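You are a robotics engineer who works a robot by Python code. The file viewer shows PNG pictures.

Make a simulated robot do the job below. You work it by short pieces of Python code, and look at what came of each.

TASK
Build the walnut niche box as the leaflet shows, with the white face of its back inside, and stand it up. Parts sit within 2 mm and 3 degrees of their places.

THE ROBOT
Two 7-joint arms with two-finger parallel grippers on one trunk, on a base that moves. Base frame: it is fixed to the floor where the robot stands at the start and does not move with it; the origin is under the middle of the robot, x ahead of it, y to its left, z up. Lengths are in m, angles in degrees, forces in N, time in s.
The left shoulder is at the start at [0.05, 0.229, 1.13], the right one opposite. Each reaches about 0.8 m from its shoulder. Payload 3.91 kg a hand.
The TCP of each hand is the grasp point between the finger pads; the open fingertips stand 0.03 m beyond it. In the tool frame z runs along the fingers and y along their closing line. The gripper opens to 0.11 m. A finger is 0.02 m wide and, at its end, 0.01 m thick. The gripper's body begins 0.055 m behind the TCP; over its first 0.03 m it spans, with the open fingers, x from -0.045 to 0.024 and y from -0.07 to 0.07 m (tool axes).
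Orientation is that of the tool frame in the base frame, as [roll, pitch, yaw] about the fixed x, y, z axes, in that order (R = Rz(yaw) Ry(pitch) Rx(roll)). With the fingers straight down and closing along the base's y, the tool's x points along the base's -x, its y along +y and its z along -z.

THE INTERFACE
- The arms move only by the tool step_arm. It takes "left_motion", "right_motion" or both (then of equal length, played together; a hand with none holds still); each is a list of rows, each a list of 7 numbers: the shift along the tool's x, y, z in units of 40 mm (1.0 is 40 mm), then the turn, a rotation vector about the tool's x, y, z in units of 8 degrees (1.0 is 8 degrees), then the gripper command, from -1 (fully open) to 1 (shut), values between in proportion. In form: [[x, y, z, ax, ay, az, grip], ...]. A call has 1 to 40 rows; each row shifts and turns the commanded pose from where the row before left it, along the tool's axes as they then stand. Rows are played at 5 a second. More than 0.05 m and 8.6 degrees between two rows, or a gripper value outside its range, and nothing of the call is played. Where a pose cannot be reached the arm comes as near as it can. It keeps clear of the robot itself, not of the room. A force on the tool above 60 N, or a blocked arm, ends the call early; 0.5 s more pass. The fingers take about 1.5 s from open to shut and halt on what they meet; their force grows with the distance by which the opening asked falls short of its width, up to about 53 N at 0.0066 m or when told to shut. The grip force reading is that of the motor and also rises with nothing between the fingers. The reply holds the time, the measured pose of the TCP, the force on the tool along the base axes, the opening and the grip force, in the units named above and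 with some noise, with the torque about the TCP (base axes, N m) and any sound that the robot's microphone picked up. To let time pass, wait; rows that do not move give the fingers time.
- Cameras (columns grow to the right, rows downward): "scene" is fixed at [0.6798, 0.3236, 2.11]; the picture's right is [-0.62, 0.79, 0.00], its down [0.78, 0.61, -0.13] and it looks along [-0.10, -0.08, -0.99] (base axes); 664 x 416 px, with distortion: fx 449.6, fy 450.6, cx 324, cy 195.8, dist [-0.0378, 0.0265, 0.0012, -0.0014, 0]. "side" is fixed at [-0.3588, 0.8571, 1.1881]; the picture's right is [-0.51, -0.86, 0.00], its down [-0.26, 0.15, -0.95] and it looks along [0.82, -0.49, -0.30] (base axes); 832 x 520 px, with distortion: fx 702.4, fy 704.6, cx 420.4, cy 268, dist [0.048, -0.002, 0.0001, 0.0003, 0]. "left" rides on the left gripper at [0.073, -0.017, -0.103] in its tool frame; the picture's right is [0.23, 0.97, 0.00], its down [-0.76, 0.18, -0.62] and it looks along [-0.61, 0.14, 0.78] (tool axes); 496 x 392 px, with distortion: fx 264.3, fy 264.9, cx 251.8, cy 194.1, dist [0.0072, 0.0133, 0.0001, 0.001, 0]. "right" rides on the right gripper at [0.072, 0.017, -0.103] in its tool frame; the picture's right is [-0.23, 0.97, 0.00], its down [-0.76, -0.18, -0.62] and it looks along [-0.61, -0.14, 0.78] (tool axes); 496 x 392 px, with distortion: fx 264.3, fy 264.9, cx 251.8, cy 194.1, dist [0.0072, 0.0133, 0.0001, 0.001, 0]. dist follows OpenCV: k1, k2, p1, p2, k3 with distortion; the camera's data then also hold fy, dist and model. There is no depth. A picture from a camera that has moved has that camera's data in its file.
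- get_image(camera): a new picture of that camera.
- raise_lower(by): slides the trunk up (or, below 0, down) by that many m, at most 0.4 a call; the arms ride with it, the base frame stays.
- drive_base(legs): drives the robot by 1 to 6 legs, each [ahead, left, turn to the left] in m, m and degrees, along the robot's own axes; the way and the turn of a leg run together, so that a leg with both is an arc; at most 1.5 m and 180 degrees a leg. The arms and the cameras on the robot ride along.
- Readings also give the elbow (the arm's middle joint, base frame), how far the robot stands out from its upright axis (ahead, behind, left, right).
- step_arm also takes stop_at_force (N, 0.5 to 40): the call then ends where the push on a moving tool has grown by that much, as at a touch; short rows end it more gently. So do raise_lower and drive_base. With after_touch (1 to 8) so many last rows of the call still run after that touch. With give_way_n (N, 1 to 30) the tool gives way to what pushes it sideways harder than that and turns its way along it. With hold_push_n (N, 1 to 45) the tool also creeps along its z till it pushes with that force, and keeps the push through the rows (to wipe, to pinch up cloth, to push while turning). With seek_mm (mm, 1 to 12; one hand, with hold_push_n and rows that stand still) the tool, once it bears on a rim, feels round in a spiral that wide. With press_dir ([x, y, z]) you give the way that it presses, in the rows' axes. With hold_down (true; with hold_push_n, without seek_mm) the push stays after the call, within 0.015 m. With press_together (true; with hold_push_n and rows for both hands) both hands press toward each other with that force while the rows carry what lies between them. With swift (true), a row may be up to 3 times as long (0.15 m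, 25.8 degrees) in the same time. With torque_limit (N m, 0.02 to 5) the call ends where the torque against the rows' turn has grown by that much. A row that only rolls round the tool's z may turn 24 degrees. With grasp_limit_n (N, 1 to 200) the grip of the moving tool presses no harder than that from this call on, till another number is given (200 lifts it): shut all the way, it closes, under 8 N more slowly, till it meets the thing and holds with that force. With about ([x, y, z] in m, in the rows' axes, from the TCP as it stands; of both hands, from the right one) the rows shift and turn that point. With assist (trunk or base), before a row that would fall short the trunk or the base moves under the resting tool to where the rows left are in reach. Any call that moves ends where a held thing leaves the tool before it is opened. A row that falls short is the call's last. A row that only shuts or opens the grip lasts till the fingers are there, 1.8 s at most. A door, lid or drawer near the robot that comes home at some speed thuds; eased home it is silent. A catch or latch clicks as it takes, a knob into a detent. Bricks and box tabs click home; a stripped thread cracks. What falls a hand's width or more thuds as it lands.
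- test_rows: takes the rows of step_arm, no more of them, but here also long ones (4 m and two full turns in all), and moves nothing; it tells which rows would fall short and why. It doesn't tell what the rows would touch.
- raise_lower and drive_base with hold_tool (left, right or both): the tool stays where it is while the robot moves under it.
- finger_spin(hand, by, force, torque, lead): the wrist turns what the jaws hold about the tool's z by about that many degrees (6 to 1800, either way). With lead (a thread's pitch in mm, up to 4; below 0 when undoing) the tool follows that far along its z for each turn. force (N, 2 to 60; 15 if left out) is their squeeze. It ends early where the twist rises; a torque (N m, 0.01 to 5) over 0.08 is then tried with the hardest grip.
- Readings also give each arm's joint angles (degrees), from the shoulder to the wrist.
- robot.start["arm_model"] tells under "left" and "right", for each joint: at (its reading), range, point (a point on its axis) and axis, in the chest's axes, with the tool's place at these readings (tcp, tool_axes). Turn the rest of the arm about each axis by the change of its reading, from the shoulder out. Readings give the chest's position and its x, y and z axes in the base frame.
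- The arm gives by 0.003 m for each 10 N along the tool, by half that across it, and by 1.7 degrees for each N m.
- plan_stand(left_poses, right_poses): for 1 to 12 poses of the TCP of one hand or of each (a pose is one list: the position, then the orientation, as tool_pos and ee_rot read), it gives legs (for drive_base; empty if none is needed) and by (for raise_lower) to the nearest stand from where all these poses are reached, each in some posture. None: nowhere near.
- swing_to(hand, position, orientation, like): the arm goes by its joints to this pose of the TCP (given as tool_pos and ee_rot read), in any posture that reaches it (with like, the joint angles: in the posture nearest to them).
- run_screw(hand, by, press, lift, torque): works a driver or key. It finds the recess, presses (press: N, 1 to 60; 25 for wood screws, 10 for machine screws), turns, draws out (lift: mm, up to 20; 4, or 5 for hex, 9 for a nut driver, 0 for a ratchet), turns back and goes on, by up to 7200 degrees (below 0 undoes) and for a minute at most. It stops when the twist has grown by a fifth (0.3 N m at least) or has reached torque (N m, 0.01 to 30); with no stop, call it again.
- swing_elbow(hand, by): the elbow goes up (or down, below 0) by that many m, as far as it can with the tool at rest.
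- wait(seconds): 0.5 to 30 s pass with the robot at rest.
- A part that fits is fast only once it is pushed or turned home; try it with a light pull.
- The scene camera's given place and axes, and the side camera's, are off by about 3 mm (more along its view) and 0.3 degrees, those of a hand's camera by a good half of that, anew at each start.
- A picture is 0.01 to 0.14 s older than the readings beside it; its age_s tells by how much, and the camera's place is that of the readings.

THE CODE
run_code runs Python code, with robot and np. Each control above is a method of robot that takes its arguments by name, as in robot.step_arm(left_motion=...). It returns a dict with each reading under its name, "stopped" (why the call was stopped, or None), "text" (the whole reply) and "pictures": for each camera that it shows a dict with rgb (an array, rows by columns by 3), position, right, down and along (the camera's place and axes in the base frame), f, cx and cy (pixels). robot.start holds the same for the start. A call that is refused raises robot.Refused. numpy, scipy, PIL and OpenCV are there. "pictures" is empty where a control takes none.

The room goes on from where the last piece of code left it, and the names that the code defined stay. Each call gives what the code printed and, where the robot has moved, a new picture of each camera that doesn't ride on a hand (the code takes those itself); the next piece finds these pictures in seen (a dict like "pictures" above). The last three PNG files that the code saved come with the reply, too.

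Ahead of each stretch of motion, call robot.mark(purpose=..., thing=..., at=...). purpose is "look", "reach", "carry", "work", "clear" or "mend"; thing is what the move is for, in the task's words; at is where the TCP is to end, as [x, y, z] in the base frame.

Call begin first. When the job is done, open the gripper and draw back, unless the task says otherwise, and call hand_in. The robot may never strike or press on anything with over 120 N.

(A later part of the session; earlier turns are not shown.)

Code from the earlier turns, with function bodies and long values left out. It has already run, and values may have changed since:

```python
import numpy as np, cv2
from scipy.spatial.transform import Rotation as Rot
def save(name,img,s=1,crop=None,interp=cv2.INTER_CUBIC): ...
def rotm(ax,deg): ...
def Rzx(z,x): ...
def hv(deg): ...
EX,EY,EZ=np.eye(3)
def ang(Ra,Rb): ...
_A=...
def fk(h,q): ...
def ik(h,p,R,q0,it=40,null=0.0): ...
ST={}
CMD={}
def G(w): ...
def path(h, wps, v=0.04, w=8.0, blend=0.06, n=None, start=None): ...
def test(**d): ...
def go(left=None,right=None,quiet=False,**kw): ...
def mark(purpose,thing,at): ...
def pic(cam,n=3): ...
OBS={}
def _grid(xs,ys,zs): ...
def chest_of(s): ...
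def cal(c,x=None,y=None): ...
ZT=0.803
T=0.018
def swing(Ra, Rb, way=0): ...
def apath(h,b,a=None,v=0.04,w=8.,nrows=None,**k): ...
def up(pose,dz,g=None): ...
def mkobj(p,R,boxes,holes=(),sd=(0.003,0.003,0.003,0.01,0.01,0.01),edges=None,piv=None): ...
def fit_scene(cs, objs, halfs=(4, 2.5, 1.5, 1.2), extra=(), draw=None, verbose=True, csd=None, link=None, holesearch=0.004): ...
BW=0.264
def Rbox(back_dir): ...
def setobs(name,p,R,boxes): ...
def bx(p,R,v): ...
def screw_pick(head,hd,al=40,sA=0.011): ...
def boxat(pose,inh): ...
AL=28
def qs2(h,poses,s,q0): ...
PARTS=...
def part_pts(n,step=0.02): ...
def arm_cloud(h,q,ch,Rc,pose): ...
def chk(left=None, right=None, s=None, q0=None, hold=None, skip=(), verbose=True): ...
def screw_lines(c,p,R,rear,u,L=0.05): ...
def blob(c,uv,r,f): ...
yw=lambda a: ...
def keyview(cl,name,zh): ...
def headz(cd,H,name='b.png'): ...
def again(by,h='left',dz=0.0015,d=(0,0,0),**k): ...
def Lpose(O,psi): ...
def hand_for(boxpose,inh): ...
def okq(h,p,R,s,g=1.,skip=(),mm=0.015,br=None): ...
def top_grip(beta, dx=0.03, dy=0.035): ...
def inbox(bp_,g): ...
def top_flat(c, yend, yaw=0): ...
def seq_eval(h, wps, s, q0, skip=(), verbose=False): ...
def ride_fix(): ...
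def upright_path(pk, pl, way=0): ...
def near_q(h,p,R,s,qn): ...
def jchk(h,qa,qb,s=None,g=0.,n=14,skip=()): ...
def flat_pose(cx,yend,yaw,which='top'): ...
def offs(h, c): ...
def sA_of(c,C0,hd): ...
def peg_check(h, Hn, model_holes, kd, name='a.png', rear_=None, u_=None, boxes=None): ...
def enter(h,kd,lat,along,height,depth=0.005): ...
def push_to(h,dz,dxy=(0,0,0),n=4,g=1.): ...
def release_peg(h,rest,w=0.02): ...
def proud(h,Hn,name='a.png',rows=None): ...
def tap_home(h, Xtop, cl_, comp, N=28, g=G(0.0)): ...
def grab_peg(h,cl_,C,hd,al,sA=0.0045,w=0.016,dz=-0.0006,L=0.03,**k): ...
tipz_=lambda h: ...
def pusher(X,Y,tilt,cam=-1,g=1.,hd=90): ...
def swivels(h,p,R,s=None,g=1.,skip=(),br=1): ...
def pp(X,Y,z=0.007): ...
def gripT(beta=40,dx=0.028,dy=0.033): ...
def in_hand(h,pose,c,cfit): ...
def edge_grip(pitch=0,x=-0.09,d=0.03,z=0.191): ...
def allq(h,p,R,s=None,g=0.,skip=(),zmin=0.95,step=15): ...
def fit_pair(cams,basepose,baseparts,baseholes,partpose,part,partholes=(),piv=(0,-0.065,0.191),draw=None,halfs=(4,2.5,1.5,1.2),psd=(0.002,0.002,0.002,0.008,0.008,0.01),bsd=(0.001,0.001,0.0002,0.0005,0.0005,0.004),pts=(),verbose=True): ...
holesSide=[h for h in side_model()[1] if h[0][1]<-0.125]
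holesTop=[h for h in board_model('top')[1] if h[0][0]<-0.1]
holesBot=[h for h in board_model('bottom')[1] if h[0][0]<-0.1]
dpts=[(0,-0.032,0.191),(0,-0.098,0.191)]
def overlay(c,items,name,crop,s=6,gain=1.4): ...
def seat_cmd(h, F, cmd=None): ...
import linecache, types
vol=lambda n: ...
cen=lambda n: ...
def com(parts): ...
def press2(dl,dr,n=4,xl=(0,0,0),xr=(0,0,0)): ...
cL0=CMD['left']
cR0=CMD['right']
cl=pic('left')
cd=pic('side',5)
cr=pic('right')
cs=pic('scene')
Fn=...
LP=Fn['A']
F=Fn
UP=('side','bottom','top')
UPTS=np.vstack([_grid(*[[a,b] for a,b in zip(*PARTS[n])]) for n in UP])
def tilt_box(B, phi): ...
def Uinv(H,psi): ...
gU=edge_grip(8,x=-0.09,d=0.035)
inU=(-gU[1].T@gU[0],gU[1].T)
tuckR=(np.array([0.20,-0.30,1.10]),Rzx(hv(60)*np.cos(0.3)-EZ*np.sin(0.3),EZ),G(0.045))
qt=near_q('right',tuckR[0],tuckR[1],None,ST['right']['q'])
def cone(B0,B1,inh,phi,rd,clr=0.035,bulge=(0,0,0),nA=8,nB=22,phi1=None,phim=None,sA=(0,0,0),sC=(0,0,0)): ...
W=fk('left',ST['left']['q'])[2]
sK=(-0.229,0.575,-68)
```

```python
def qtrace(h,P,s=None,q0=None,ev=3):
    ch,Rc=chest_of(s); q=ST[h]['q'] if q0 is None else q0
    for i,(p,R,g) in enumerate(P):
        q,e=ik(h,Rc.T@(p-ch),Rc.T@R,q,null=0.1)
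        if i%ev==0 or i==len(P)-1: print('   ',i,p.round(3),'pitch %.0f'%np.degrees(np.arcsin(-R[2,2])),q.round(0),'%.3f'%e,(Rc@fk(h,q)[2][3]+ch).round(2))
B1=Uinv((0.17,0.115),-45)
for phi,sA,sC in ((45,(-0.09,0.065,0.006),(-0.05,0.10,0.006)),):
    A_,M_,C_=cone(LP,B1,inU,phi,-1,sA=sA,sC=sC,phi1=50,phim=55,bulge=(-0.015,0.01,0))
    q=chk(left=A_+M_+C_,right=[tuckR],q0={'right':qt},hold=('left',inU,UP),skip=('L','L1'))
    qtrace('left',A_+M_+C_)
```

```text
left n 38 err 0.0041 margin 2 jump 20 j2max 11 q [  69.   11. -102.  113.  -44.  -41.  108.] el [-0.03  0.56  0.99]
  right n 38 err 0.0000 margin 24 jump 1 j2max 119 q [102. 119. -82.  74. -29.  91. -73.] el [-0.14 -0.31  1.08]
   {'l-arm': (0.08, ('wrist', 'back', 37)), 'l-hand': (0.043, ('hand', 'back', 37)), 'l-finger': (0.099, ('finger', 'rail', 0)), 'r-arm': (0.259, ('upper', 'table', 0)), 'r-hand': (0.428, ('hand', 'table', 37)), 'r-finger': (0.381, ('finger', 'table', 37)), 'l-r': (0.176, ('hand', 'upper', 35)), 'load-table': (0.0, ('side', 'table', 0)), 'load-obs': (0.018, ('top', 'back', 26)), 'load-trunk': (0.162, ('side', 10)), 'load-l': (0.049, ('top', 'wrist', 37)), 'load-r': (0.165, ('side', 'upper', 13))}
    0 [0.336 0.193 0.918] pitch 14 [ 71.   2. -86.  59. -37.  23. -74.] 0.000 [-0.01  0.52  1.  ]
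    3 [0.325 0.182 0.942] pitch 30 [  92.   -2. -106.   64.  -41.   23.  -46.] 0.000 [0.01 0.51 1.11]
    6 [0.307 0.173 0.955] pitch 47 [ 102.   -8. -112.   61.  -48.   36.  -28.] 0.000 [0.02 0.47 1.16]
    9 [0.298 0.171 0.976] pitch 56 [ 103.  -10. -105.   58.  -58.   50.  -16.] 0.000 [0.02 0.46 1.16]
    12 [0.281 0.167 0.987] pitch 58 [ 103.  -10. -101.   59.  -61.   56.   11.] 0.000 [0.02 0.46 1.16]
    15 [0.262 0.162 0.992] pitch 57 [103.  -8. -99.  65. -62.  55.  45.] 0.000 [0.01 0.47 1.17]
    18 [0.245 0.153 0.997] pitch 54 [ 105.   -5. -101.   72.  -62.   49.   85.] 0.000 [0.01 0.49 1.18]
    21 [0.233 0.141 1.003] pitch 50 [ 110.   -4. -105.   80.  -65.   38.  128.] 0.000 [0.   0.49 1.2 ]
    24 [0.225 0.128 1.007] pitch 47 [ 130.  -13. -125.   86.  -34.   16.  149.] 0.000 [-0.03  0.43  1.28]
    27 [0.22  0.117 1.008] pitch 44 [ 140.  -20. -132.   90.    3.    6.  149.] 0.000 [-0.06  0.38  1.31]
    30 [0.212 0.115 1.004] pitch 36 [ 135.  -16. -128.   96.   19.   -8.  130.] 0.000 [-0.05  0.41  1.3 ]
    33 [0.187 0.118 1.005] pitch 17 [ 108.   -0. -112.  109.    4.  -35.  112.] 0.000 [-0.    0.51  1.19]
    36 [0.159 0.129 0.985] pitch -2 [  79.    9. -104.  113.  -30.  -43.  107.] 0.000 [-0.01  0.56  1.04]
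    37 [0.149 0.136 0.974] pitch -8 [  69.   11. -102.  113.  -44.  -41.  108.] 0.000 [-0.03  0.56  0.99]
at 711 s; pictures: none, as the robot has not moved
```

```python
from scipy.interpolate import PchipInterpolator as PC
from scipy.spatial import ConvexHull
def boxR(psi,tilt,roll): return rotm(np.cross(EZ,hv(psi)),tilt)@Rbox(psi+180)@rotm(EY,roll)
def keyflip(keys,inh,pts,n=38,w=None):
    # keys: (t,X,Y,heading,tilt,roll,clearance)
    K=np.array(keys,float); f=PC(K[:,0],K[:,1:]); out=[]; tt=np.linspace(0,1,n+1)
    for t in tt:
        X,Y,ps,ti,ro,cl_=f(t); Rh=boxR(ps,ti,ro)@inh[1].T; b=boxat((np.array([X,Y,0]),Rh),inh); out.append([np.array([X,Y,ZT+cl_-(pts@b[1].T+b[0])[:,2].min()]),Rh,1.])
    z=np.array([o[0][2] for o in out]); P_=np.c_[np.r_[tt,0,1],np.r_[z,0,0]]
    a,b=w or (0.2,0.8); I=np.where((tt>=a)&(tt<=b))[0]; P_=np.c_[np.r_[tt[I],tt[I[0]],tt[I[-1]]],np.r_[z[I],0,0]]; v=sorted(i for i in ConvexHull(P_).vertices if i<len(I))
    z[I]=np.interp(tt[I],tt[I][v],z[I][v])
    for o,zz in zip(out,z): o[0][2]=zz
    return [tuple(o) for o in out[1:]]
ps0=np.degrees(np.arctan2(-LP[1][1,1],-LP[1][0,1])); p0=hand_for(LP,inU)[0]; print(ps0)
for ps1,psm in ((-60,-68),(-70,-72),(-55,-62)):
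    B1=Uinv((0.17,0.115),ps1); p1=hand_for(B1,inU)[0]
    keys=[(0,p0[0],p0[1],ps0,0,0,0),(0.1,0.325,0.187,ps0,22,0,0.003),(0.2,0.305,0.178,ps0,45,4,0.012),(0.3,0.29,0.17,ps0-2,54,32,0.04),(0.5,0.255,0.15,psm,55,100,0.04),(0.7,0.22,0.125,psm,50,168,0.04),(0.8,0.20,0.122,psm,38,180,0.02),(0.9,0.178,0.13,(psm+ps1)/2,18,180,0.008),(1,p1[0],p1[1],ps1,0,180,0)]
    P=keyflip(keys,inU,UPTS,n=40); print(ps1,ang(P[-1][1],hand_for(B1,inU)[1]),P[-1][0]-p1,max(ang(a[1],b[1]) for a,b in zip(P,P[1:])))
    q=chk(left=P,right=[tuckR],q0={'right':qt},hold=('left',inU,UP),skip=('L','L1')); qtrace('left',P,ev=4)
```

```text
-59.59410290566312
-60 2.0282731329659567e-14 [-0.  0. -0.] 9.916832985908389
  left n 40 err 0.0000 margin 10 jump 11 j2max 15 q [ 54.  15. -82. 107. -46.  -6. 101.] el [-0.08  0.57  0.92]
  right n 40 err 0.0000 margin 24 jump 1 j2max 119 q [102. 119. -82.  74. -29.  91. -73.] el [-0.14 -0.31  1.08]
   {'l-arm': (0.072, ('fore', 'back', 39)), 'l-hand': (0.043, ('hand', 'back', 39)), 'l-finger': (0.1, ('finger', 'rail', 0)), 'r-arm': (0.259, ('upper', 'table', 0)), 'r-hand': (0.428, ('hand', 'table', 39)), 'r-finger': (0.381, ('finger', 'table', 39)), 'l-r': (0.202, ('hand', 'upper', 36)), 'load-table': (0.0, ('bottom', 'table', 39)), 'load-obs': (0.013, ('top', 'back', 37)), 'load-trunk': (0.165, ('side', 8)), 'load-l': (0.049, ('top', 'wrist', 39)), 'load-r': (0.173, ('side', 'upper', 12))}
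    0 [0.334 0.195 0.918] pitch 13 [ 71.   2. -86.  60. -37.  23. -75.] 0.000 [-0.01  0.52  1.  ]
    4 [0.321 0.185 0.949] pitch 36 [  97.   -3. -110.   63.  -42.   27.  -39.] 0.000 [0.01 0.5  1.13]
    8 [0.301 0.176 0.97 ] pitch 56 [ 103.  -11. -108.   56.  -53.   50.  -16.] 0.000 [0.02 0.45 1.16]
    12 [0.286 0.168 0.986] pitch 60 [ 99. -13. -95.  50. -62.  65.  14.] 0.000 [0.02 0.44 1.15]
    16 [0.268 0.158 0.995] pitch 56 [ 97. -11. -91.  54. -61.  66.  45.] 0.000 [0.02 0.46 1.14]
    20 [0.251 0.147 1.003] pitch 52 [ 98.  -7. -92.  62. -60.  59.  81.] 0.000 [0.02 0.48 1.14]
    24 [0.234 0.132 1.011] pitch 46 [101.  -3. -96.  74. -59.  46. 126.] 0.000 [0.01 0.5  1.16]
    28 [0.215 0.124 1.019] pitch 40 [ 114.   -3. -110.   84.  -41.   26.  145.] 0.000 [-0.01  0.49  1.22]
    32 [0.195 0.123 1.02 ] pitch 26 [ 112.    3. -113.   96.  -23.    5.  133.] 0.000 [-0.01  0.52  1.21]
    36 [0.172 0.132 0.999] pitch 5 [  84.   13. -100.  106.  -29.  -11.  112.] 0.000 [-0.02  0.58  1.07]
    39 [0.155 0.141 0.974] pitch -8 [ 54.  15. -82. 107. -46.  -6. 101.] 0.000 [-0.08  0.57  0.92]
-70 1.239845168305599e-14 [ 0.  0. -0.] 9.916832985908389
  left n 40 err 0.0000 margin 10 jump 11 j2max 15 q [ 51.  14. -76. 100. -39.  13.  95.] el [-0.08  0.56  0.91]
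  right n 40 err 0.0000 margin 24 jump 1 j2max 119 q [102. 119. -82.  74. -29.  91. -73.] el [-0.14 -0.31  1.08]
   {'l-arm': (0.064, ('fore', 'back', 39)), 'l-hand': (0.043, ('hand', 'back', 39)), 'l-finger': (0.1, ('finger', 'rail', 0)), 'r-arm': (0.259, ('upper', 'table', 0)), 'r-hand': (0.428, ('hand', 'table', 39)), 'r-finger': (0.381, ('finger', 'table', 39)), 'l-r': (0.211, ('hand', 'upper', 35)), 'load-table': (0.0, ('bottom', 'table', 39)), 'load-obs': (0.01, ('top', 'back', 37)), 'load-trunk': (0.165, ('side', 8)), 'load-l': (0.049, ('top', 'wrist', 39)), 'load-r': (0.173, ('side', 'upper', 12))}
    0 [0.334 0.195 0.918] pitch 13 [ 71.   2. -86.  60. -37.  23. -75.] 0.000 [-0.01  0.52  1.  ]
    4 [0.321 0.185 0.949] pitch 36 [  97.   -3. -110.   63.  -42.   27.  -39.] 0.000 [0.01 0.5  1.13]
    8 [0.301 0.176 0.97 ] pitch 56 [ 103.  -11. -108.   56.  -53.   50.  -16.] 0.000 [0.02 0.45 1.16]
    12 [0.286 0.168 0.986] pitch 60 [ 99. -13. -95.  50. -62.  65.  14.] 0.000 [0.02 0.44 1.15]
    16 [0.268 0.158 0.995] pitch 56 [ 97. -12. -91.  52. -60.  68.  41.] 0.000 [0.02 0.45 1.14]
    20 [0.251 0.147 1.003] pitch 52 [ 97.  -9. -91.  59. -58.  62.  76.] 0.000 [0.02 0.47 1.14]
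    24 [0.234 0.132 1.011] pitch 46 [100.  -4. -94.  71. -57.  49. 119.] 0.000 [0.01 0.49 1.15]
    28 [0.215 0.124 1.019] pitch 40 [ 107.   -1. -103.   82.  -49.   33.  145.] 0.000 [0.   0.5  1.19]
    32 [0.195 0.123 1.02 ] pitch 26 [ 106.    4. -108.   93.  -32.   12.  135.] 0.000 [-0.01  0.53  1.18]
    36 [0.173 0.133 0.999] pitch 5 [ 79.  13. -94. 101. -34.   4. 112.] 0.000 [-0.02  0.58  1.04]
    39 [0.16  0.143 0.974] pitch -8 [ 51.  14. -76. 100. -39.  13.  95.] 0.000 [-0.08  0.56  0.91]
-55 7.782297933610803e-15 [ 0.  0. -0.] 9.91683298590839
  left n 40 err 0.0000 margin 10 jump 13 j2max 15 q [ 57.  15. -88. 109. -46. -17. 103.] el [-0.07  0.57  0.94]
  right n 40 err 0.0000 margin 24 jump 1 j2max 119 q [102. 119. -82.  74. -29.  91. -73.] el [-0.14 -0.31  1.08]
   {'l-arm': (0.077, ('fore', 'back', 39)), 'l-hand': (0.043, ('hand', 'back', 39)), 'l-finger': (0.1, ('finger', 'rail', 0)), 'r-arm': (0.259, ('upper', 'table', 0)), 'r-hand': (0.428, ('hand', 'table', 39)), 'r-finger': (0.381, ('finger', 'table', 39)), 'l-r': (0.196, ('hand', 'upper', 37)), 'load-table': (0.0, ('bottom', 'table', 39)), 'load-obs': (0.015, ('top', 'back', 37)), 'load-trunk': (0.165, ('side', 8)), 'load-l': (0.049, ('top', 'wrist', 39)), 'load-r': (0.174, ('side', 'upper', 12))}
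    0 [0.334 0.195 0.918] pitch 13 [ 71.   2. -86.  60. -37.  23. -75.] 0.000 [-0.01  0.52  1.  ]
    4 [0.321 0.185 0.949] pitch 36 [  97.   -3. -110.   63.  -42.   27.  -39.] 0.000 [0.01 0.5  1.13]
    8 [0.301 0.176 0.97 ] pitch 56 [ 103.  -11. -108.   56.  -53.   50.  -17.] 0.000 [0.02 0.45 1.16]
    12 [0.286 0.168 0.986] pitch 60 [ 99. -13. -95.  51. -62.  64.  15.] 0.000 [0.02 0.45 1.15]
    16 [0.268 0.158 0.995] pitch 56 [ 98. -10. -93.  57. -63.  62.  51.] 0.000 [0.02 0.46 1.14]
    20 [0.251 0.147 1.003] pitch 52 [ 99.  -6. -93.  67. -63.  55.  90.] 0.000 [0.02 0.48 1.15]
    24 [0.234 0.132 1.011] pitch 46 [104.  -3. -98.  77. -63.  42. 136.] 0.000 [0.01 0.5  1.17]
    28 [0.215 0.124 1.019] pitch 40 [ 123.   -6. -119.   87.  -27.   17.  144.] 0.000 [-0.02  0.47  1.26]
    32 [0.195 0.123 1.02 ] pitch 26 [ 117.    1. -117.   99.  -12.   -3.  129.] 0.000 [-0.02  0.51  1.23]
    36 [0.172 0.132 0.999] pitch 5 [  87.   12. -103.  109.  -23.  -20.  109.] 0.000 [-0.01  0.57  1.08]
    39 [0.153 0.14  0.974] pitch -8 [ 57.  15. -88. 109. -46. -17. 103.] 0.000 [-0.07  0.57  0.94]
at 711 s; pictures: none, as the robot has not moved
```

```python
def flipkeys(B0,B1,inh):
    p0=hand_for(B0,inh)[0]; p1=hand_for(B1,inh)[0]; ps0=np.degrees(np.arctan2(-B0[1][1,1],-B0[1][0,1])); ps1=np.degrees(np.arctan2(-B1[1][1,1],-B1[1][0,1])); psm=-72
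    return [(0,p0[0],p0[1],ps0,0,0,0),(0.1,0.325,0.187,ps0,22,0,0.003),(0.2,0.305,0.178,ps0,45,4,0.012),(0.3,0.29,0.17,ps0-2,55,32,0.04),(0.5,0.255,0.15,psm,57,100,0.04),(0.7,0.222,0.122,psm,54,168,0.04),(0.8,0.202,0.118,psm,40,180,0.022),(0.9,0.18,0.128,(psm+ps1)/2,18,180,0.009),(1,p1[0],p1[1],ps1,0,180,0.001)]
B1=Uinv((0.172,0.11),-68); PF=keyflip(flipkeys(LP,B1,inU),inU,UPTS,n=48); print(max(ang(a[1],b[1]) for a,b in zip(PF,PF[1:])))
def Rh(hd,pitch,roll=0): return Rzx(hv(hd)*np.cos(np.radians(pitch))-EZ*np.sin(np.radians(pitch)),EZ)@rotm(EZ,roll)
restR=(ST['right']['p']*[1,1,0]+CMD['right'][0]*0+[0,0,ST['right']['p'][2]-0.001],CMD['right'][1],1.)
R_=restR[1]
for tk in ((np.array([0.26,-0.22,1.10]),Rh(80,25),G(0.045)),(np.array([0.20,-0.2,1.06]),Rh(65,20),G(0.045)),(np.array([0.30,-0.24,1.12]),Rh(70,25),G(0.045))):
    PR=path('right',[(restR[0]-R_[:,2]*0.08,R_,G(0.045)),tk],start=(restR[0],R_,G(0.04)),blend=0.04)
    q=chk(right=PR,left=[hand_for(LP,inU)+(1.,)],hold=('left',inU,('bottom',)),skip=('L','L1'))
    q=chk(left=PF,right=[tk],q0={'right':q['right']},hold=('left',inU,UP),skip=('L','L1')); print()
```

```text
8.257736587721293
  left n 12 err 0.0000 margin 24 jump 1 j2max 1 q [ 64.   1. -78.  57. -36.  26. -85.] el [-0.02  0.51  0.97]
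  right n 12 err 0.0000 margin 10 jump 11 j2max 101 q [107. 101. -87.  69. -34. 100. -75.] el [-0.04 -0.31  1.09]
   {'l-arm': (0.07, ('fore', 'back', 0)), 'l-hand': (0.071, ('hand', 'table', 11)), 'l-finger': (0.093, ('finger', 'rail', 11)), 'r-arm': (0.189, ('fore', 'wall2', 2)), 'r-hand': (0.233, ('hand', 'wall2', 2)), 'r-finger': (0.215, ('finger', 'rail', 0)), 'l-r': (0.121, ('finger', 'finger', 0)), 'load-table': (0.018, ('bottom', 'table', 0)), 'load-obs': (0.064, ('bottom', 'back', 0)), 'load-trunk': (0.238, ('bottom', 11)), 'load-l': (0.149, ('bottom', 'wrist', 0)), 'load-r': (0.067, ('bottom', 'fore', 0))}
  left n 48 err 0.0000 margin 9 jump 9 j2max 14 q [ 52.  14. -77. 101. -38.   9.  93.] el [-0.08  0.56  0.92]
  right n 48 err 0.0000 margin 15 jump 4 j2max 101 q [103. 101. -84.  69. -33. 100. -75.] el [-0.05 -0.31  1.1 ]
   {'l-arm': (0.066, ('fore', 'back', 47)), 'l-hand': (0.044, ('hand', 'back', 47)), 'l-finger': (0.099, ('finger', 'rail', 0)), 'r-arm': (0.258, ('upper', 'table', 0)), 'r-hand': (0.368, ('hand', 'wall2', 47)), 'r-finger': (0.335, ('finger', 'table', 0)), 'l-r': (0.21, ('hand', 'upper', 42)), 'load-table': (0.0, ('side', 'table', 0)), 'load-obs': (0.015, ('top', 'back', 44)), 'load-trunk': (0.165, ('side', 10)), 'load-l': (0.049, ('top', 'wrist', 47)), 'load-r': (0.113, ('bottom', 'finger', 11))}

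  left n 12 err 0.0000 margin 24 jump 1 j2max 1 q [ 64.   1. -78.  57. -36.  26. -85.] el [-0.02  0.51  0.97]
  right n 12 err 0.0000 margin 11 jump 15 j2max 124 q [105. 124. -91.  97. -31.  77. -71.] el [-0.16 -0.31  1.06]
   {'l-arm': (0.07, ('fore', 'back', 0)), 'l-hand': (0.071, ('hand', 'table', 11)), 'l-finger': (0.093, ('finger', 'rail', 11)), 'r-arm': (0.195, ('wrist', 'wall2', 2)), 'r-hand': (0.237, ('hand', 'wall2', 2)), 'r-finger': (0.215, ('finger', 'rail', 0)), 'l-r': (0.122, ('finger', 'finger', 0)), 'load-table': (0.018, ('bottom', 'table', 0)), 'load-obs': (0.064, ('bottom', 'back', 0)), 'load-trunk': (0.238, ('bottom', 11)), 'load-l': (0.149, ('bottom', 'wrist', 0)), 'load-r': (0.046, ('bottom', 'finger', 5))}
  left n 48 err 0.0000 margin 9 jump 9 j2max 14 q [ 52.  14. -77. 101. -38.   9.  93.] el [-0.08  0.56  0.92]
  right n 48 err 0.0000 margin 23 jump 1 j2max 124 q [104. 124. -90.  97. -31.  77. -72.] el [-0.17 -0.31  1.06]
   {'l-arm': (0.066, ('fore', 'back', 47)), 'l-hand': (0.044, ('hand', 'back', 47)), 'l-finger': (0.099, ('finger', 'rail', 0)), 'r-arm': (0.259, ('upper', 'table', 0)), 'r-hand': (0.338, ('hand', 'table', 47)), 'r-finger': (0.288, ('finger', 'table', 0)), 'l-r': (0.21, ('hand', 'upper', 42)), 'load-table': (0.0, ('side', 'table', 0)), 'load-obs': (0.015, ('top', 'back', 44)), 'load-trunk': (0.165, ('side', 10)), 'load-l': (0.049, ('top', 'wrist', 47)), 'load-r': (0.093, ('side', 'finger', 21))}

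  left n 12 err 0.0000 margin 24 jump 1 j2max 1 q [ 64.   1. -78.  57. -36.  26. -85.] el [-0.02  0.51  0.97]
  right n 12 err 0.0000 margin 10 jump 11 j2max 96 q [115.  96. -89.  61. -40.  97. -70.] el [-0.02 -0.3   1.1 ]
   {'l-arm': (0.07, ('fore', 'back', 0)), 'l-hand': (0.071, ('hand', 'table', 11)), 'l-finger': (0.093, ('finger', 'rail', 11)), 'r-arm': (0.188, ('fore', 'wall2', 2)), 'r-hand': (0.231, ('hand', 'wall2', 2)), 'r-finger': (0.215, ('finger', 'rail', 0)), 'l-r': (0.122, ('finger', 'finger', 0)), 'load-table': (0.018, ('bottom', 'table', 0)), 'load-obs': (0.064, ('bottom', 'back', 0)), 'load-trunk': (0.238, ('bottom', 11)), 'load-l': (0.149, ('bottom', 'wrist', 0)), 'load-r': (0.067, ('bottom', 'fore', 0))}
  left n 48 err 0.0000 margin 9 jump 9 j2max 14 q [ 52.  14. -77. 101. -38.   9.  93.] el [-0.08  0.56  0.92]
  right n 48 err 0.0000 margin 19 jump 2 j2max 96 q [112.  96. -87.  61. -40.  96. -70.] el [-0.02 -0.3   1.1 ]
   {'l-arm': (0.066, ('fore', 'back', 47)), 'l-hand': (0.044, ('hand', 'back', 47)), 'l-finger': (0.099, ('finger', 'rail', 0)), 'r-arm': (0.257, ('upper', 'table', 47)), 'r-hand': (0.338, ('hand', 'wall2', 47)), 'r-finger': (0.349, ('finger', 'wall2', 47)), 'l-r': (0.21, ('hand', 'upper', 42)), 'load-table': (0.0, ('side', 'table', 0)), 'load-obs': (0.015, ('top', 'back', 44)), 'load-trunk': (0.165, ('side', 10)), 'load-l': (0.049, ('top', 'wrist', 47)), 'load-r': (0.129, ('bottom', 'finger', 11))}
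at 711 s; pictures: none, as the robot has not moved
```

```python
tk=(np.array([0.36,-0.21,1.11]),Rh(72,25),G(0.045))
eL0=hand_for(LP,inU); restL=(cL0[0]*[1,1,0]+[-0.0005,0.0006,0.9082],cL0[1],1.); restR=(np.r_[cR0[0][:2],1.0476],cR0[1],1.); R_=restR[1]
print(restL[0],eL0[0],restR[0])
def ease(h,rest,fs=(0.2,0.5,0.8,1)): c=CMD[h]; return [(c[0]+f_*(rest[0]-c[0]),rest[1],1.) for f_ in fs]
PL=ease('left',restL); PR=ease('right',restR)+[(restR[0],R_,G(0.036)),(restR[0]-R_[:,2]*0.004,R_,G(0.04))]
PR+=path('right',[(restR[0]-R_[:,2]*0.085,R_,G(0.045)),tk],start=PR[-1],blend=0.035)
q=chk(left=PL,right=PR,hold=('left',inU,('bottom',)),skip=('L','L1')); q=chk(left=PF,right=[tk],q0={'right':q['right']},hold=('left',inU,UP),skip=('L','L1'))
if test(left=PL,right=PR):
    mark('clear','top board',tk[0]); r=go(left=PL,right=PR+[PR[-1]])
```

```text
[0.3358 0.1991 0.9082] [0.3364 0.1983 0.9079] [0.3655 0.147  1.0476]
  left n 17 err 0.0000 margin 23 jump 3 j2max 1 q [ 64.   1. -78.  57. -37.  26. -84.] el [-0.02  0.51  0.97]
  right n 17 err 0.0000 margin 7 jump 12 j2max 85 q [115.  85. -98.  49. -34.  94. -76.] el [ 0.03 -0.28  1.12]
   {'l-arm': (0.053, ('wrist', 'back', 0)), 'l-hand': (0.053, ('hand', 'table', 0)), 'l-finger': (0.076, ('finger', 'table', 0)), 'r-arm': (0.182, ('wrist', 'wall2', 8)), 'r-hand': (0.209, ('hand', 'rail', 0)), 'r-finger': (0.191, ('finger', 'rail', 0)), 'l-r': (0.108, ('finger', 'finger', 0)), 'load-table': (0.0, ('bottom', 'table', 0)), 'load-obs': (0.063, ('bottom', 'back', 0)), 'load-trunk': (0.237, ('bottom', 0)), 'load-l': (0.149, ('bottom', 'wrist', 0)), 'load-r': (0.059, ('bottom', 'fore', 4))}
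  left n 48 err 0.0000 margin 9 jump 9 j2max 14 q [ 52.  14. -77. 101. -38.   9.  93.] el [-0.08  0.56  0.92]
  right n 48 err 0.0000 margin 21 jump 2 j2max 85 q [113.  85. -96.  49. -34.  94. -76.] el [ 0.03 -0.27  1.12]
   {'l-arm': (0.066, ('fore', 'back', 47)), 'l-hand': (0.044, ('hand', 'back', 47)), 'l-finger': (0.099, ('finger', 'rail', 0)), 'r-arm': (0.257, ('upper', 'table', 47)), 'r-hand': (0.276, ('hand', 'wall2', 47)), 'r-finger': (0.289, ('finger', 'wall2', 0)), 'l-r': (0.21, ('hand', 'upper', 42)), 'load-table': (0.0, ('side', 'table', 0)), 'load-obs': (0.015, ('top', 'back', 44)), 'load-trunk': (0.165, ('side', 10)), 'load-l': (0.049, ('top', 'wrist', 47)), 'load-r': (0.095, ('bottom', 'finger', 13))}
test(17 rows): every row is in reach
t 715.0 stopped None chest [-0.2435  0.1902  1.1021] head 21.0 {"left joints allow a turn about the tool's z of": [100.0, -310.0], "right joints allow a turn about the tool's z of": [250.0, -90.0], 'stops so far': 2}
  left p [0.3365 0.1996 0.9084] z [ 0.499 -0.856 -0.136] x [ 0.067 -0.118  0.991] err mm [0.7 0.5 0.2] deg [-0.1 -0.2 -0.2]
     F [ 0.1  2.9 -0.3] M [ 0.15  0.26 -0.11] w 0.0179 gf 53.3 q [ 64.   2. -78.  59. -36.  25. -85.] el [-0.015  0.516  0.971]
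  right p [ 0.36   -0.2095  1.1106] z [ 0.278  0.864 -0.419] x [0.131 0.399 0.908] err mm [0.  0.5 0.6] deg [0.2 0.1 0.1]
     F [ 0.1 -0.2 -0.6] M [-0.03 -0.01  0.  ] w 0.0447 gf 0.1 q [115.  86. -98.  51. -35.  94. -75.] el [ 0.031 -0.28   1.118]
at 715 s; pictures: scene, side
```

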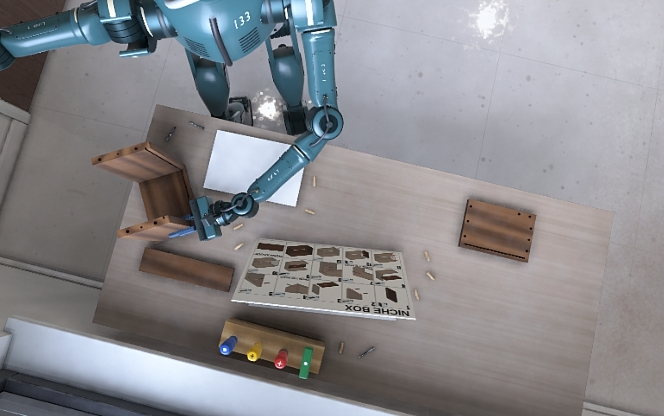

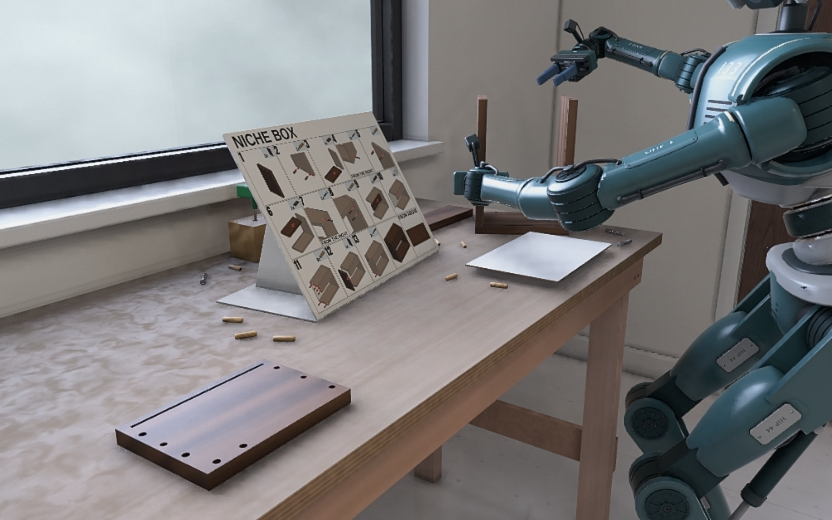

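```python
ok=test(left=PF); ok2=test(left=PF[:40])
if ok and ok2:
    mark('carry','box',PF[-1][0]); r=go(left=PF[:12])
    print('M tool',(ST['left']['R'].T@ST['left']['M']).round(2))
    cl=pic('left'); cd=pic('side'); cs=pic('scene')
    Bn=boxat((ST['left']['p'],ST['left']['R']),inU)
    overlay(cal(cd),[(Bn,n,(0,255,0)) for n in UP],'a.png',(440,60,680,260),s=5); save('b.png',cl['rgb']*1.2,s=2)
```

```text
test(48 rows): every row is in reach
test(40 rows): every row is in reach
t 718.6 stopped None chest [-0.2438  0.1906  1.1001] head 21.0 {"left joints allow a turn about the tool's z of": [170.0, -110.0], 'stops so far': 2}
  left p [0.2966 0.1751 0.9768] z [ 0.218 -0.461 -0.86 ] x [ 0.638 -0.599  0.483] err mm [-0.7  1.1  0.3] deg [ 0.1  0.2 -0.1]
     F [ -1.1  -0.6 -11.3] M [ 0.9  -0.72  0.01] w 0.0179 gf 53.4 q [ 113.  -16. -122.   55.  -30.   49.  -17.] el [0.01  0.429 1.207]
M tool [ 1.01 -0.2   0.52]
at 719 s; pictures: scene, side, a.png, b.png
```

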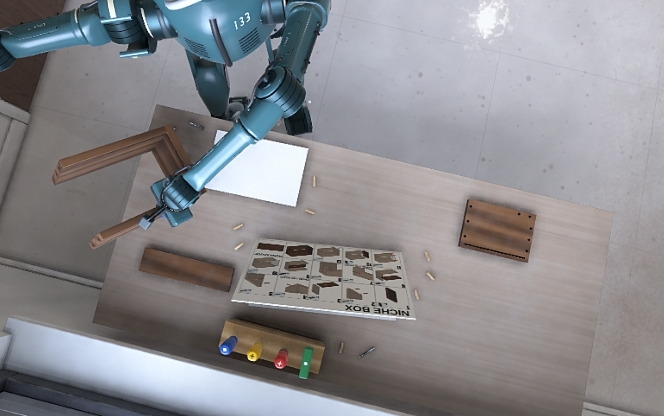

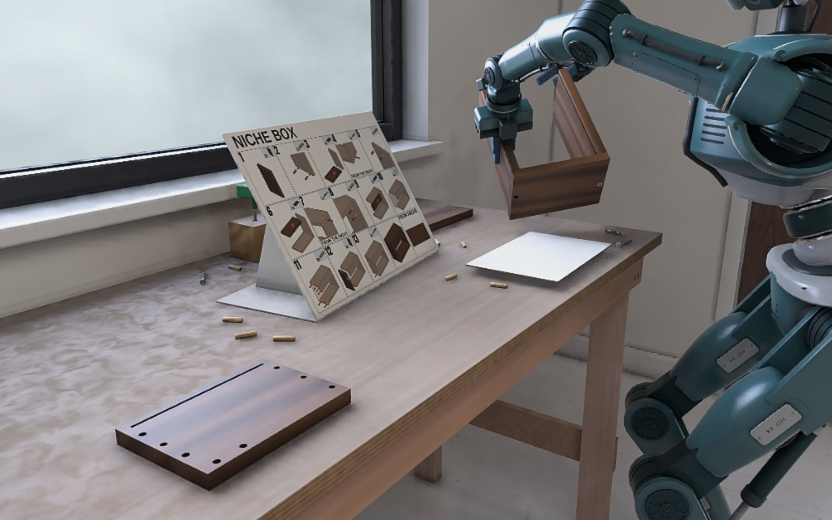

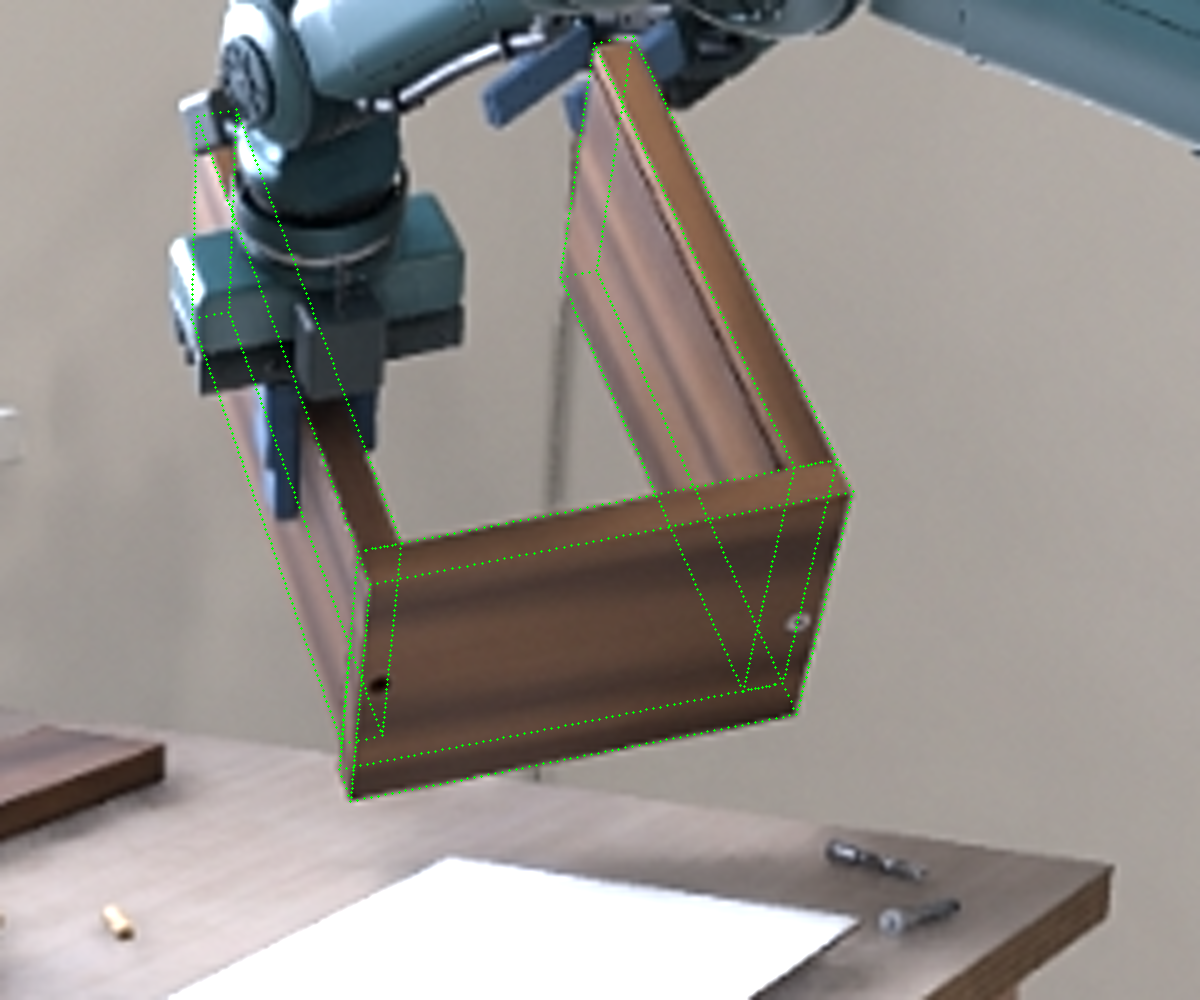

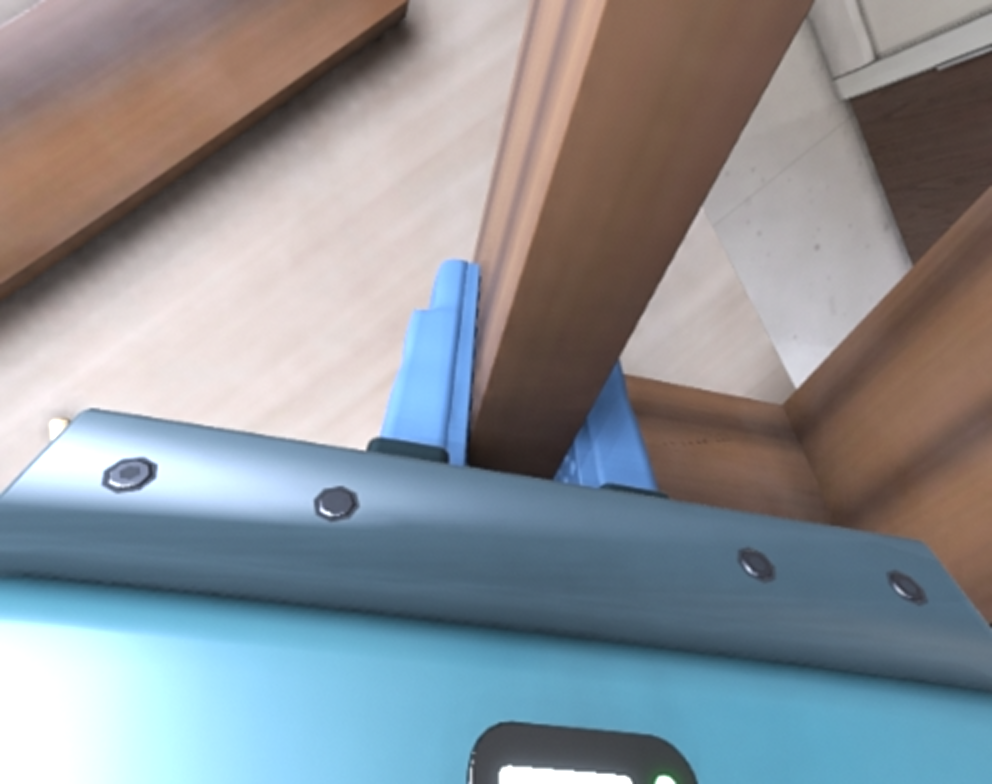

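```python
q=chk(left=PF[12:],hold=('left',inU,UP),skip=('L','L1'))
if test(left=PF[12:]):
    r=go(left=PF[12:46]+[(0.5*(PF[46][0]+PF[45][0]),Rot.from_matrix([PF[46][1],PF[45][1]]).mean().as_matrix(),1.),PF[46],(0.5*(PF[46][0]+PF[47][0]),Rot.from_matrix([PF[46][1],PF[47][1]]).mean().as_matrix(),1.),PF[47],PF[47],PF[47]])
    print('M tool',(ST['left']['R'].T@ST['left']['M']).round(2))
    cl=pic('left'); cd=pic('side'); cs=pic('scene')
    Bn=boxat((ST['left']['p'],ST['left']['R']),inU)
    overlay(cal(cd),[(Bn,n,(0,255,0)) for n in UP],'a.png',(440,60,680,260),s=5); save('b.png',cl['rgb']*1.2,s=2)
```

```text
left n 36 err 0.0000 margin 9 jump 14 j2max 15 q [ 52.  14. -78. 102. -38.   8.  93.] el [-0.07  0.56  0.92]
  right n 36 err 0.0000 margin 21 jump 2 j2max 86 q [114.  86. -96.  51. -35.  94. -75.] el [ 0.03 -0.28  1.11]
   {'l-arm': (0.066, ('fore', 'back', 35)), 'l-hand': (0.044, ('hand', 'back', 35)), 'l-finger': (0.138, ('finger', 'back', 35)), 'r-arm': (0.254, ('upper', 'table', 35)), 'r-hand': (0.276, ('hand', 'wall2', 35)), 'r-finger': (0.289, ('finger', 'wall2', 0)), 'l-r': (0.205, ('hand', 'upper', 29)), 'load-table': (0.001, ('bottom', 'table', 35)), 'load-obs': (0.015, ('top', 'back', 32)), 'load-trunk': (0.168, ('side', 0)), 'load-l': (0.049, ('top', 'wrist', 35)), 'load-r': (0.095, ('bottom', 'finger', 1))}
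test(36 rows): every row is in reach
t 726.9 stopped None chest [-0.2439  0.1908  1.0997] head 21.0 {'left_mean force': [-0.49, 1.43, -7.42], 'right_mean force': [0.02, 0.37, 0.2], "left joints allow a turn about the tool's z of": [300.0, -180.0], 'stops so far': 2}
  left p [0.1595 0.1392 0.9748] z [ 0.377 -0.916  0.139] x [ 0.059 -0.126 -0.99 ] err mm [-1.2  1.4 -0.5] deg [ 0.1 -0.3  0.5]
     F [ 1.2  0.9 -8.1] M [-0.1   0.62  0.22] w 0.0179 gf 52.7 q [ 55.  15. -80. 103. -17.   6.  74.] el [-0.068  0.568  0.928]
M tool [-0.3   0.15 -0.57]
at 727 s; pictures: scene, side, a.png, b.png
```

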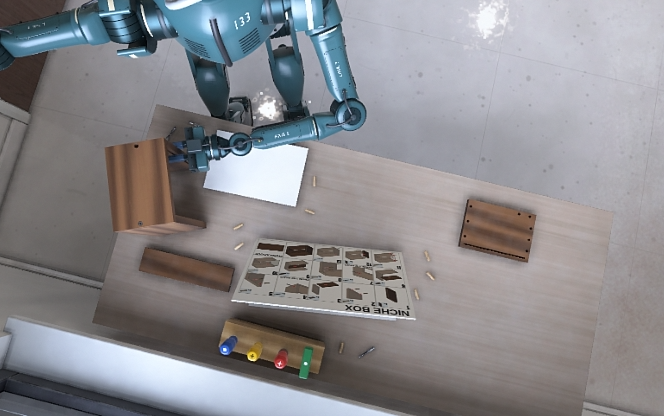

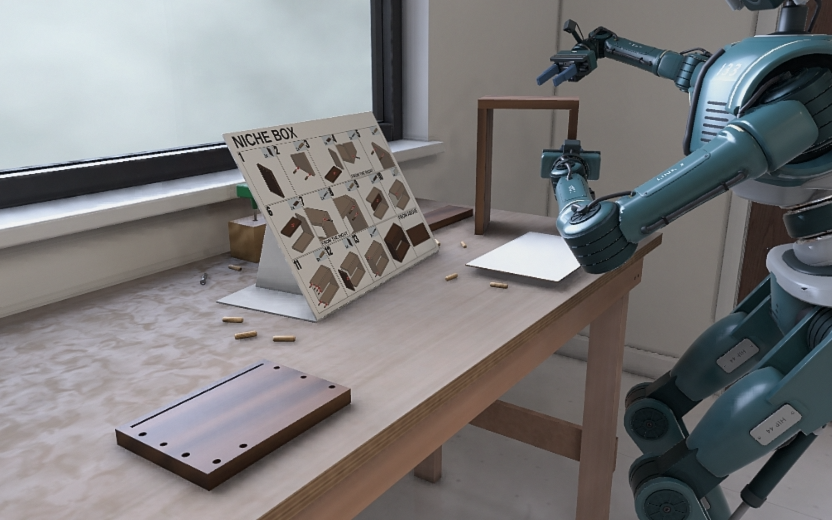

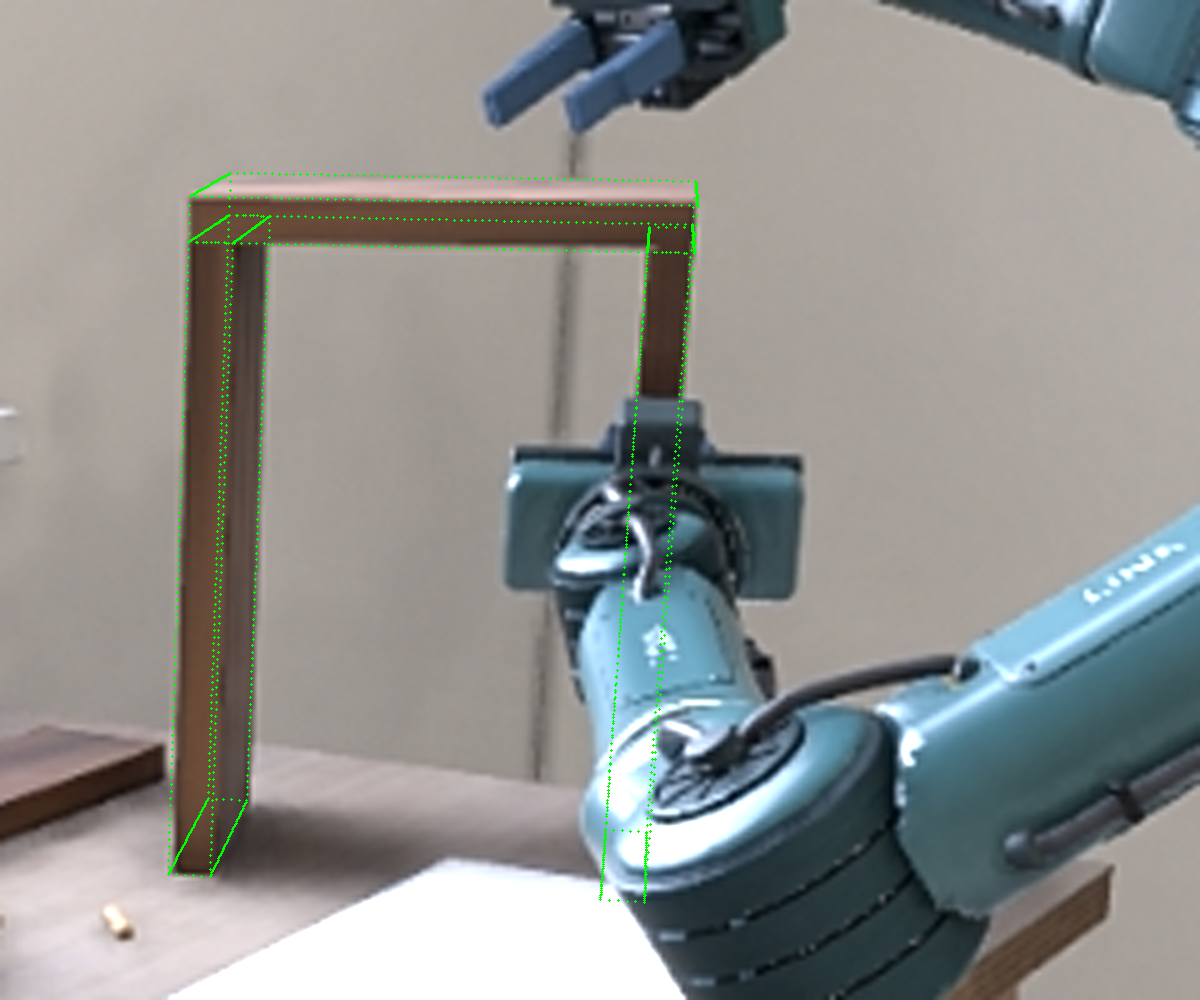

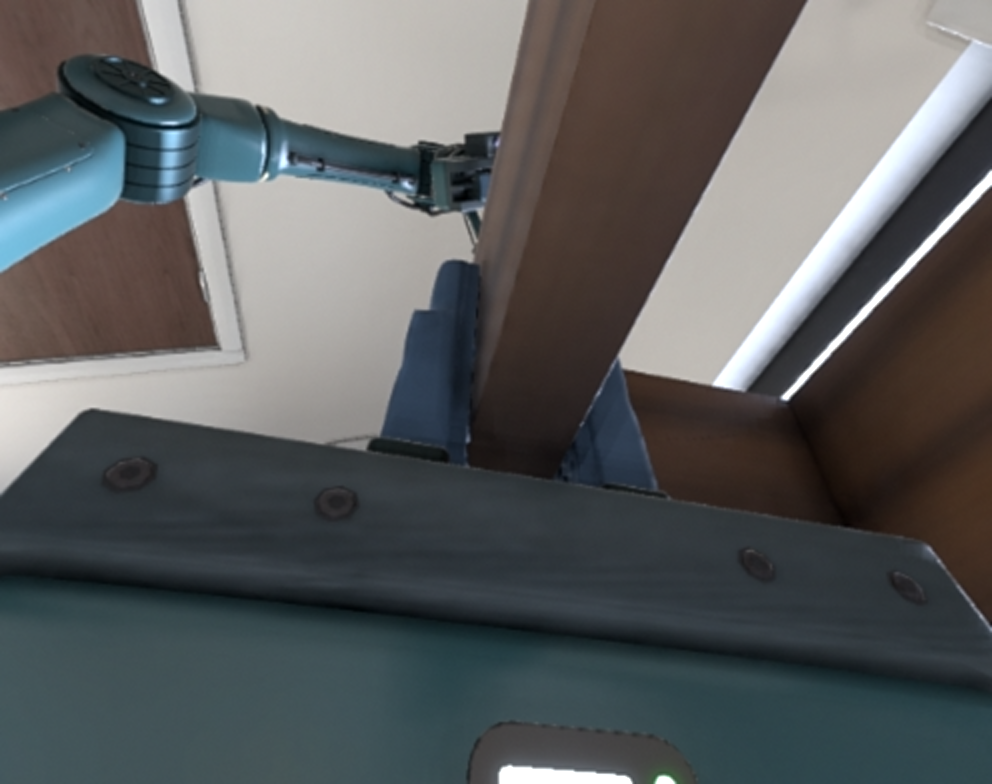

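```python
keys=[k for k in linecache.cache if 'site-packages' not in k and 'python3' not in k]
print(len(keys),keys[:3],keys[-3:])
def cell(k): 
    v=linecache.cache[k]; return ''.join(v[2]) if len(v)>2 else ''
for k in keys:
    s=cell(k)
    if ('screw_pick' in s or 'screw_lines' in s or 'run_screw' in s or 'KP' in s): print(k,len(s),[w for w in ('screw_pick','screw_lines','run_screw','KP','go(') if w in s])
```

```text
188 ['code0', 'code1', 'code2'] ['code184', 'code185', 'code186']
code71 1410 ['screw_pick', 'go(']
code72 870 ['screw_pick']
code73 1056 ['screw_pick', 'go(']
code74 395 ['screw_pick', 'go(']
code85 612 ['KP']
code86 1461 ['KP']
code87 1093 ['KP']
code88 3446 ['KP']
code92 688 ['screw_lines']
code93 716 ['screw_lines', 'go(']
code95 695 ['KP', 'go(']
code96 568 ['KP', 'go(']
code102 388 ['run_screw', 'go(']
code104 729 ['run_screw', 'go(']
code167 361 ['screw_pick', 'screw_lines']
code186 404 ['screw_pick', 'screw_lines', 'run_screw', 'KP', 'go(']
at 727 s; pictures: none, as the robot has not moved
```

```python
UI=boxat((ST['left']['p'],ST['left']['R']),inU); 
Um=mkobj(*B1,[PARTS[n] for n in UP],holes=[((T,-0.065,0.191),(1,0,0),0.005)],piv=(T,-0.065,0.191),sd=(0.003,0.003,0.0005,0.003,0.003,0.02))
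FU,cc=fit_scene([cl,cd,cs],{'U':Um},halfs=(6,4,2.5,1.5,1.2),draw=[None,'a.png','b.png']); UI=FU['U']; Hs=bx(*UI,(T,-0.065,0.191)); print(Hs)
for k in ('L','L1'): OBS.pop(k,None)
setobs('U',*UI,[PARTS[n] for n in UP])
c0=CMD['left']; dn=(c0[0]-EZ*0.004,c0[1],1.)
pk=screw_pick([0.0365,0.159],-99.7,al=AL,sA=0.008); lookL=up(pk,0.055,G(0.03))
out=(dn[0]-c0[1][:,2]*0.085+EZ*0.01,c0[1],G(0.04))
for way in (0,1):
    print(way,swing(c0[1],pk[1],way)[1])
    P=path('left',[out],start=(dn[0],dn[1],G(0.04)),v=0.03); P+=apath('left',lookL,a=out,way=way,outa=[-0.05,0.03,0.02],inb=[-0.005,0.01,0.05])
    q=chk(left=P+path('left',[pk+(G(0.02),)],start=lookL),skip=('s3',))
```

```text
U moved [ 0.  -2.1 -0.1] [0.36 0.12 0.64] sd [0.6 0.6 0.4] [0.08 0.06 0.05]
 cams [('left', [-0.4, -0.1, 0.4]), ('side', [-0.2, 0.2, -1.0]), ('scene', [0.8, 0.1, 1.0])]
 fits [('left', 'U', 61, 0.5), ('side', 'U', 56, 0.4), ('scene', 'U', 47, 0.5)]
[0.172  0.1079 1.0821]
0 178.27988940476465
  left n 31 err 0.3716 margin 2 jump 10 j2max 35 q [ 148.  -21. -143.  114.   83.   26.  170.] el [-0.08  0.37  1.33]
  right n 31 err 0.0000 margin 21 jump 4 j2max 86 q [ 122.   86. -105.   51.  -34.   94.  -76.] el [ 0.03 -0.28  1.12]
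   {'l-arm': (0.064, ('wrist', 'U2', 0)), 'l-hand': (0.03, ('hand', 'U2', 27)), 'l-finger': (0.0, ('finger', 'table', 30)), 'r-arm': (0.226, ('upper', 'U', 0)), 'r-hand': (0.276, ('hand', 'wall2', 30)), 'r-finger': (0.247, ('finger', 'U', 30)), 'l-r': (0.134, ('hand', 'upper', 25))}
1 211.33037014765026
  left n 35 err 0.0000 margin 19 jump 7 j2max 35 q [  87.    3. -106.  109.  -90.   48.  -18.] el [0.01 0.53 1.08]
  right n 35 err 0.0000 margin 21 jump 4 j2max 86 q [ 122.   86. -105.   51.  -34.   94.  -76.] el [ 0.03 -0.28  1.12]
   {'l-arm': (0.056, ('wrist', 'U2', 31)), 'l-hand': (0.027, ('hand', 'U2', 26)), 'l-finger': (0.0, ('finger', 'table', 34)), 'r-arm': (0.226, ('upper', 'U', 0)), 'r-hand': (0.276, ('hand', 'wall2', 34)), 'r-finger': (0.247, ('finger', 'U', 34)), 'l-r': (0.141, ('hand', 'upper', 31))}
at 727 s; pictures: a.png, b.png
```

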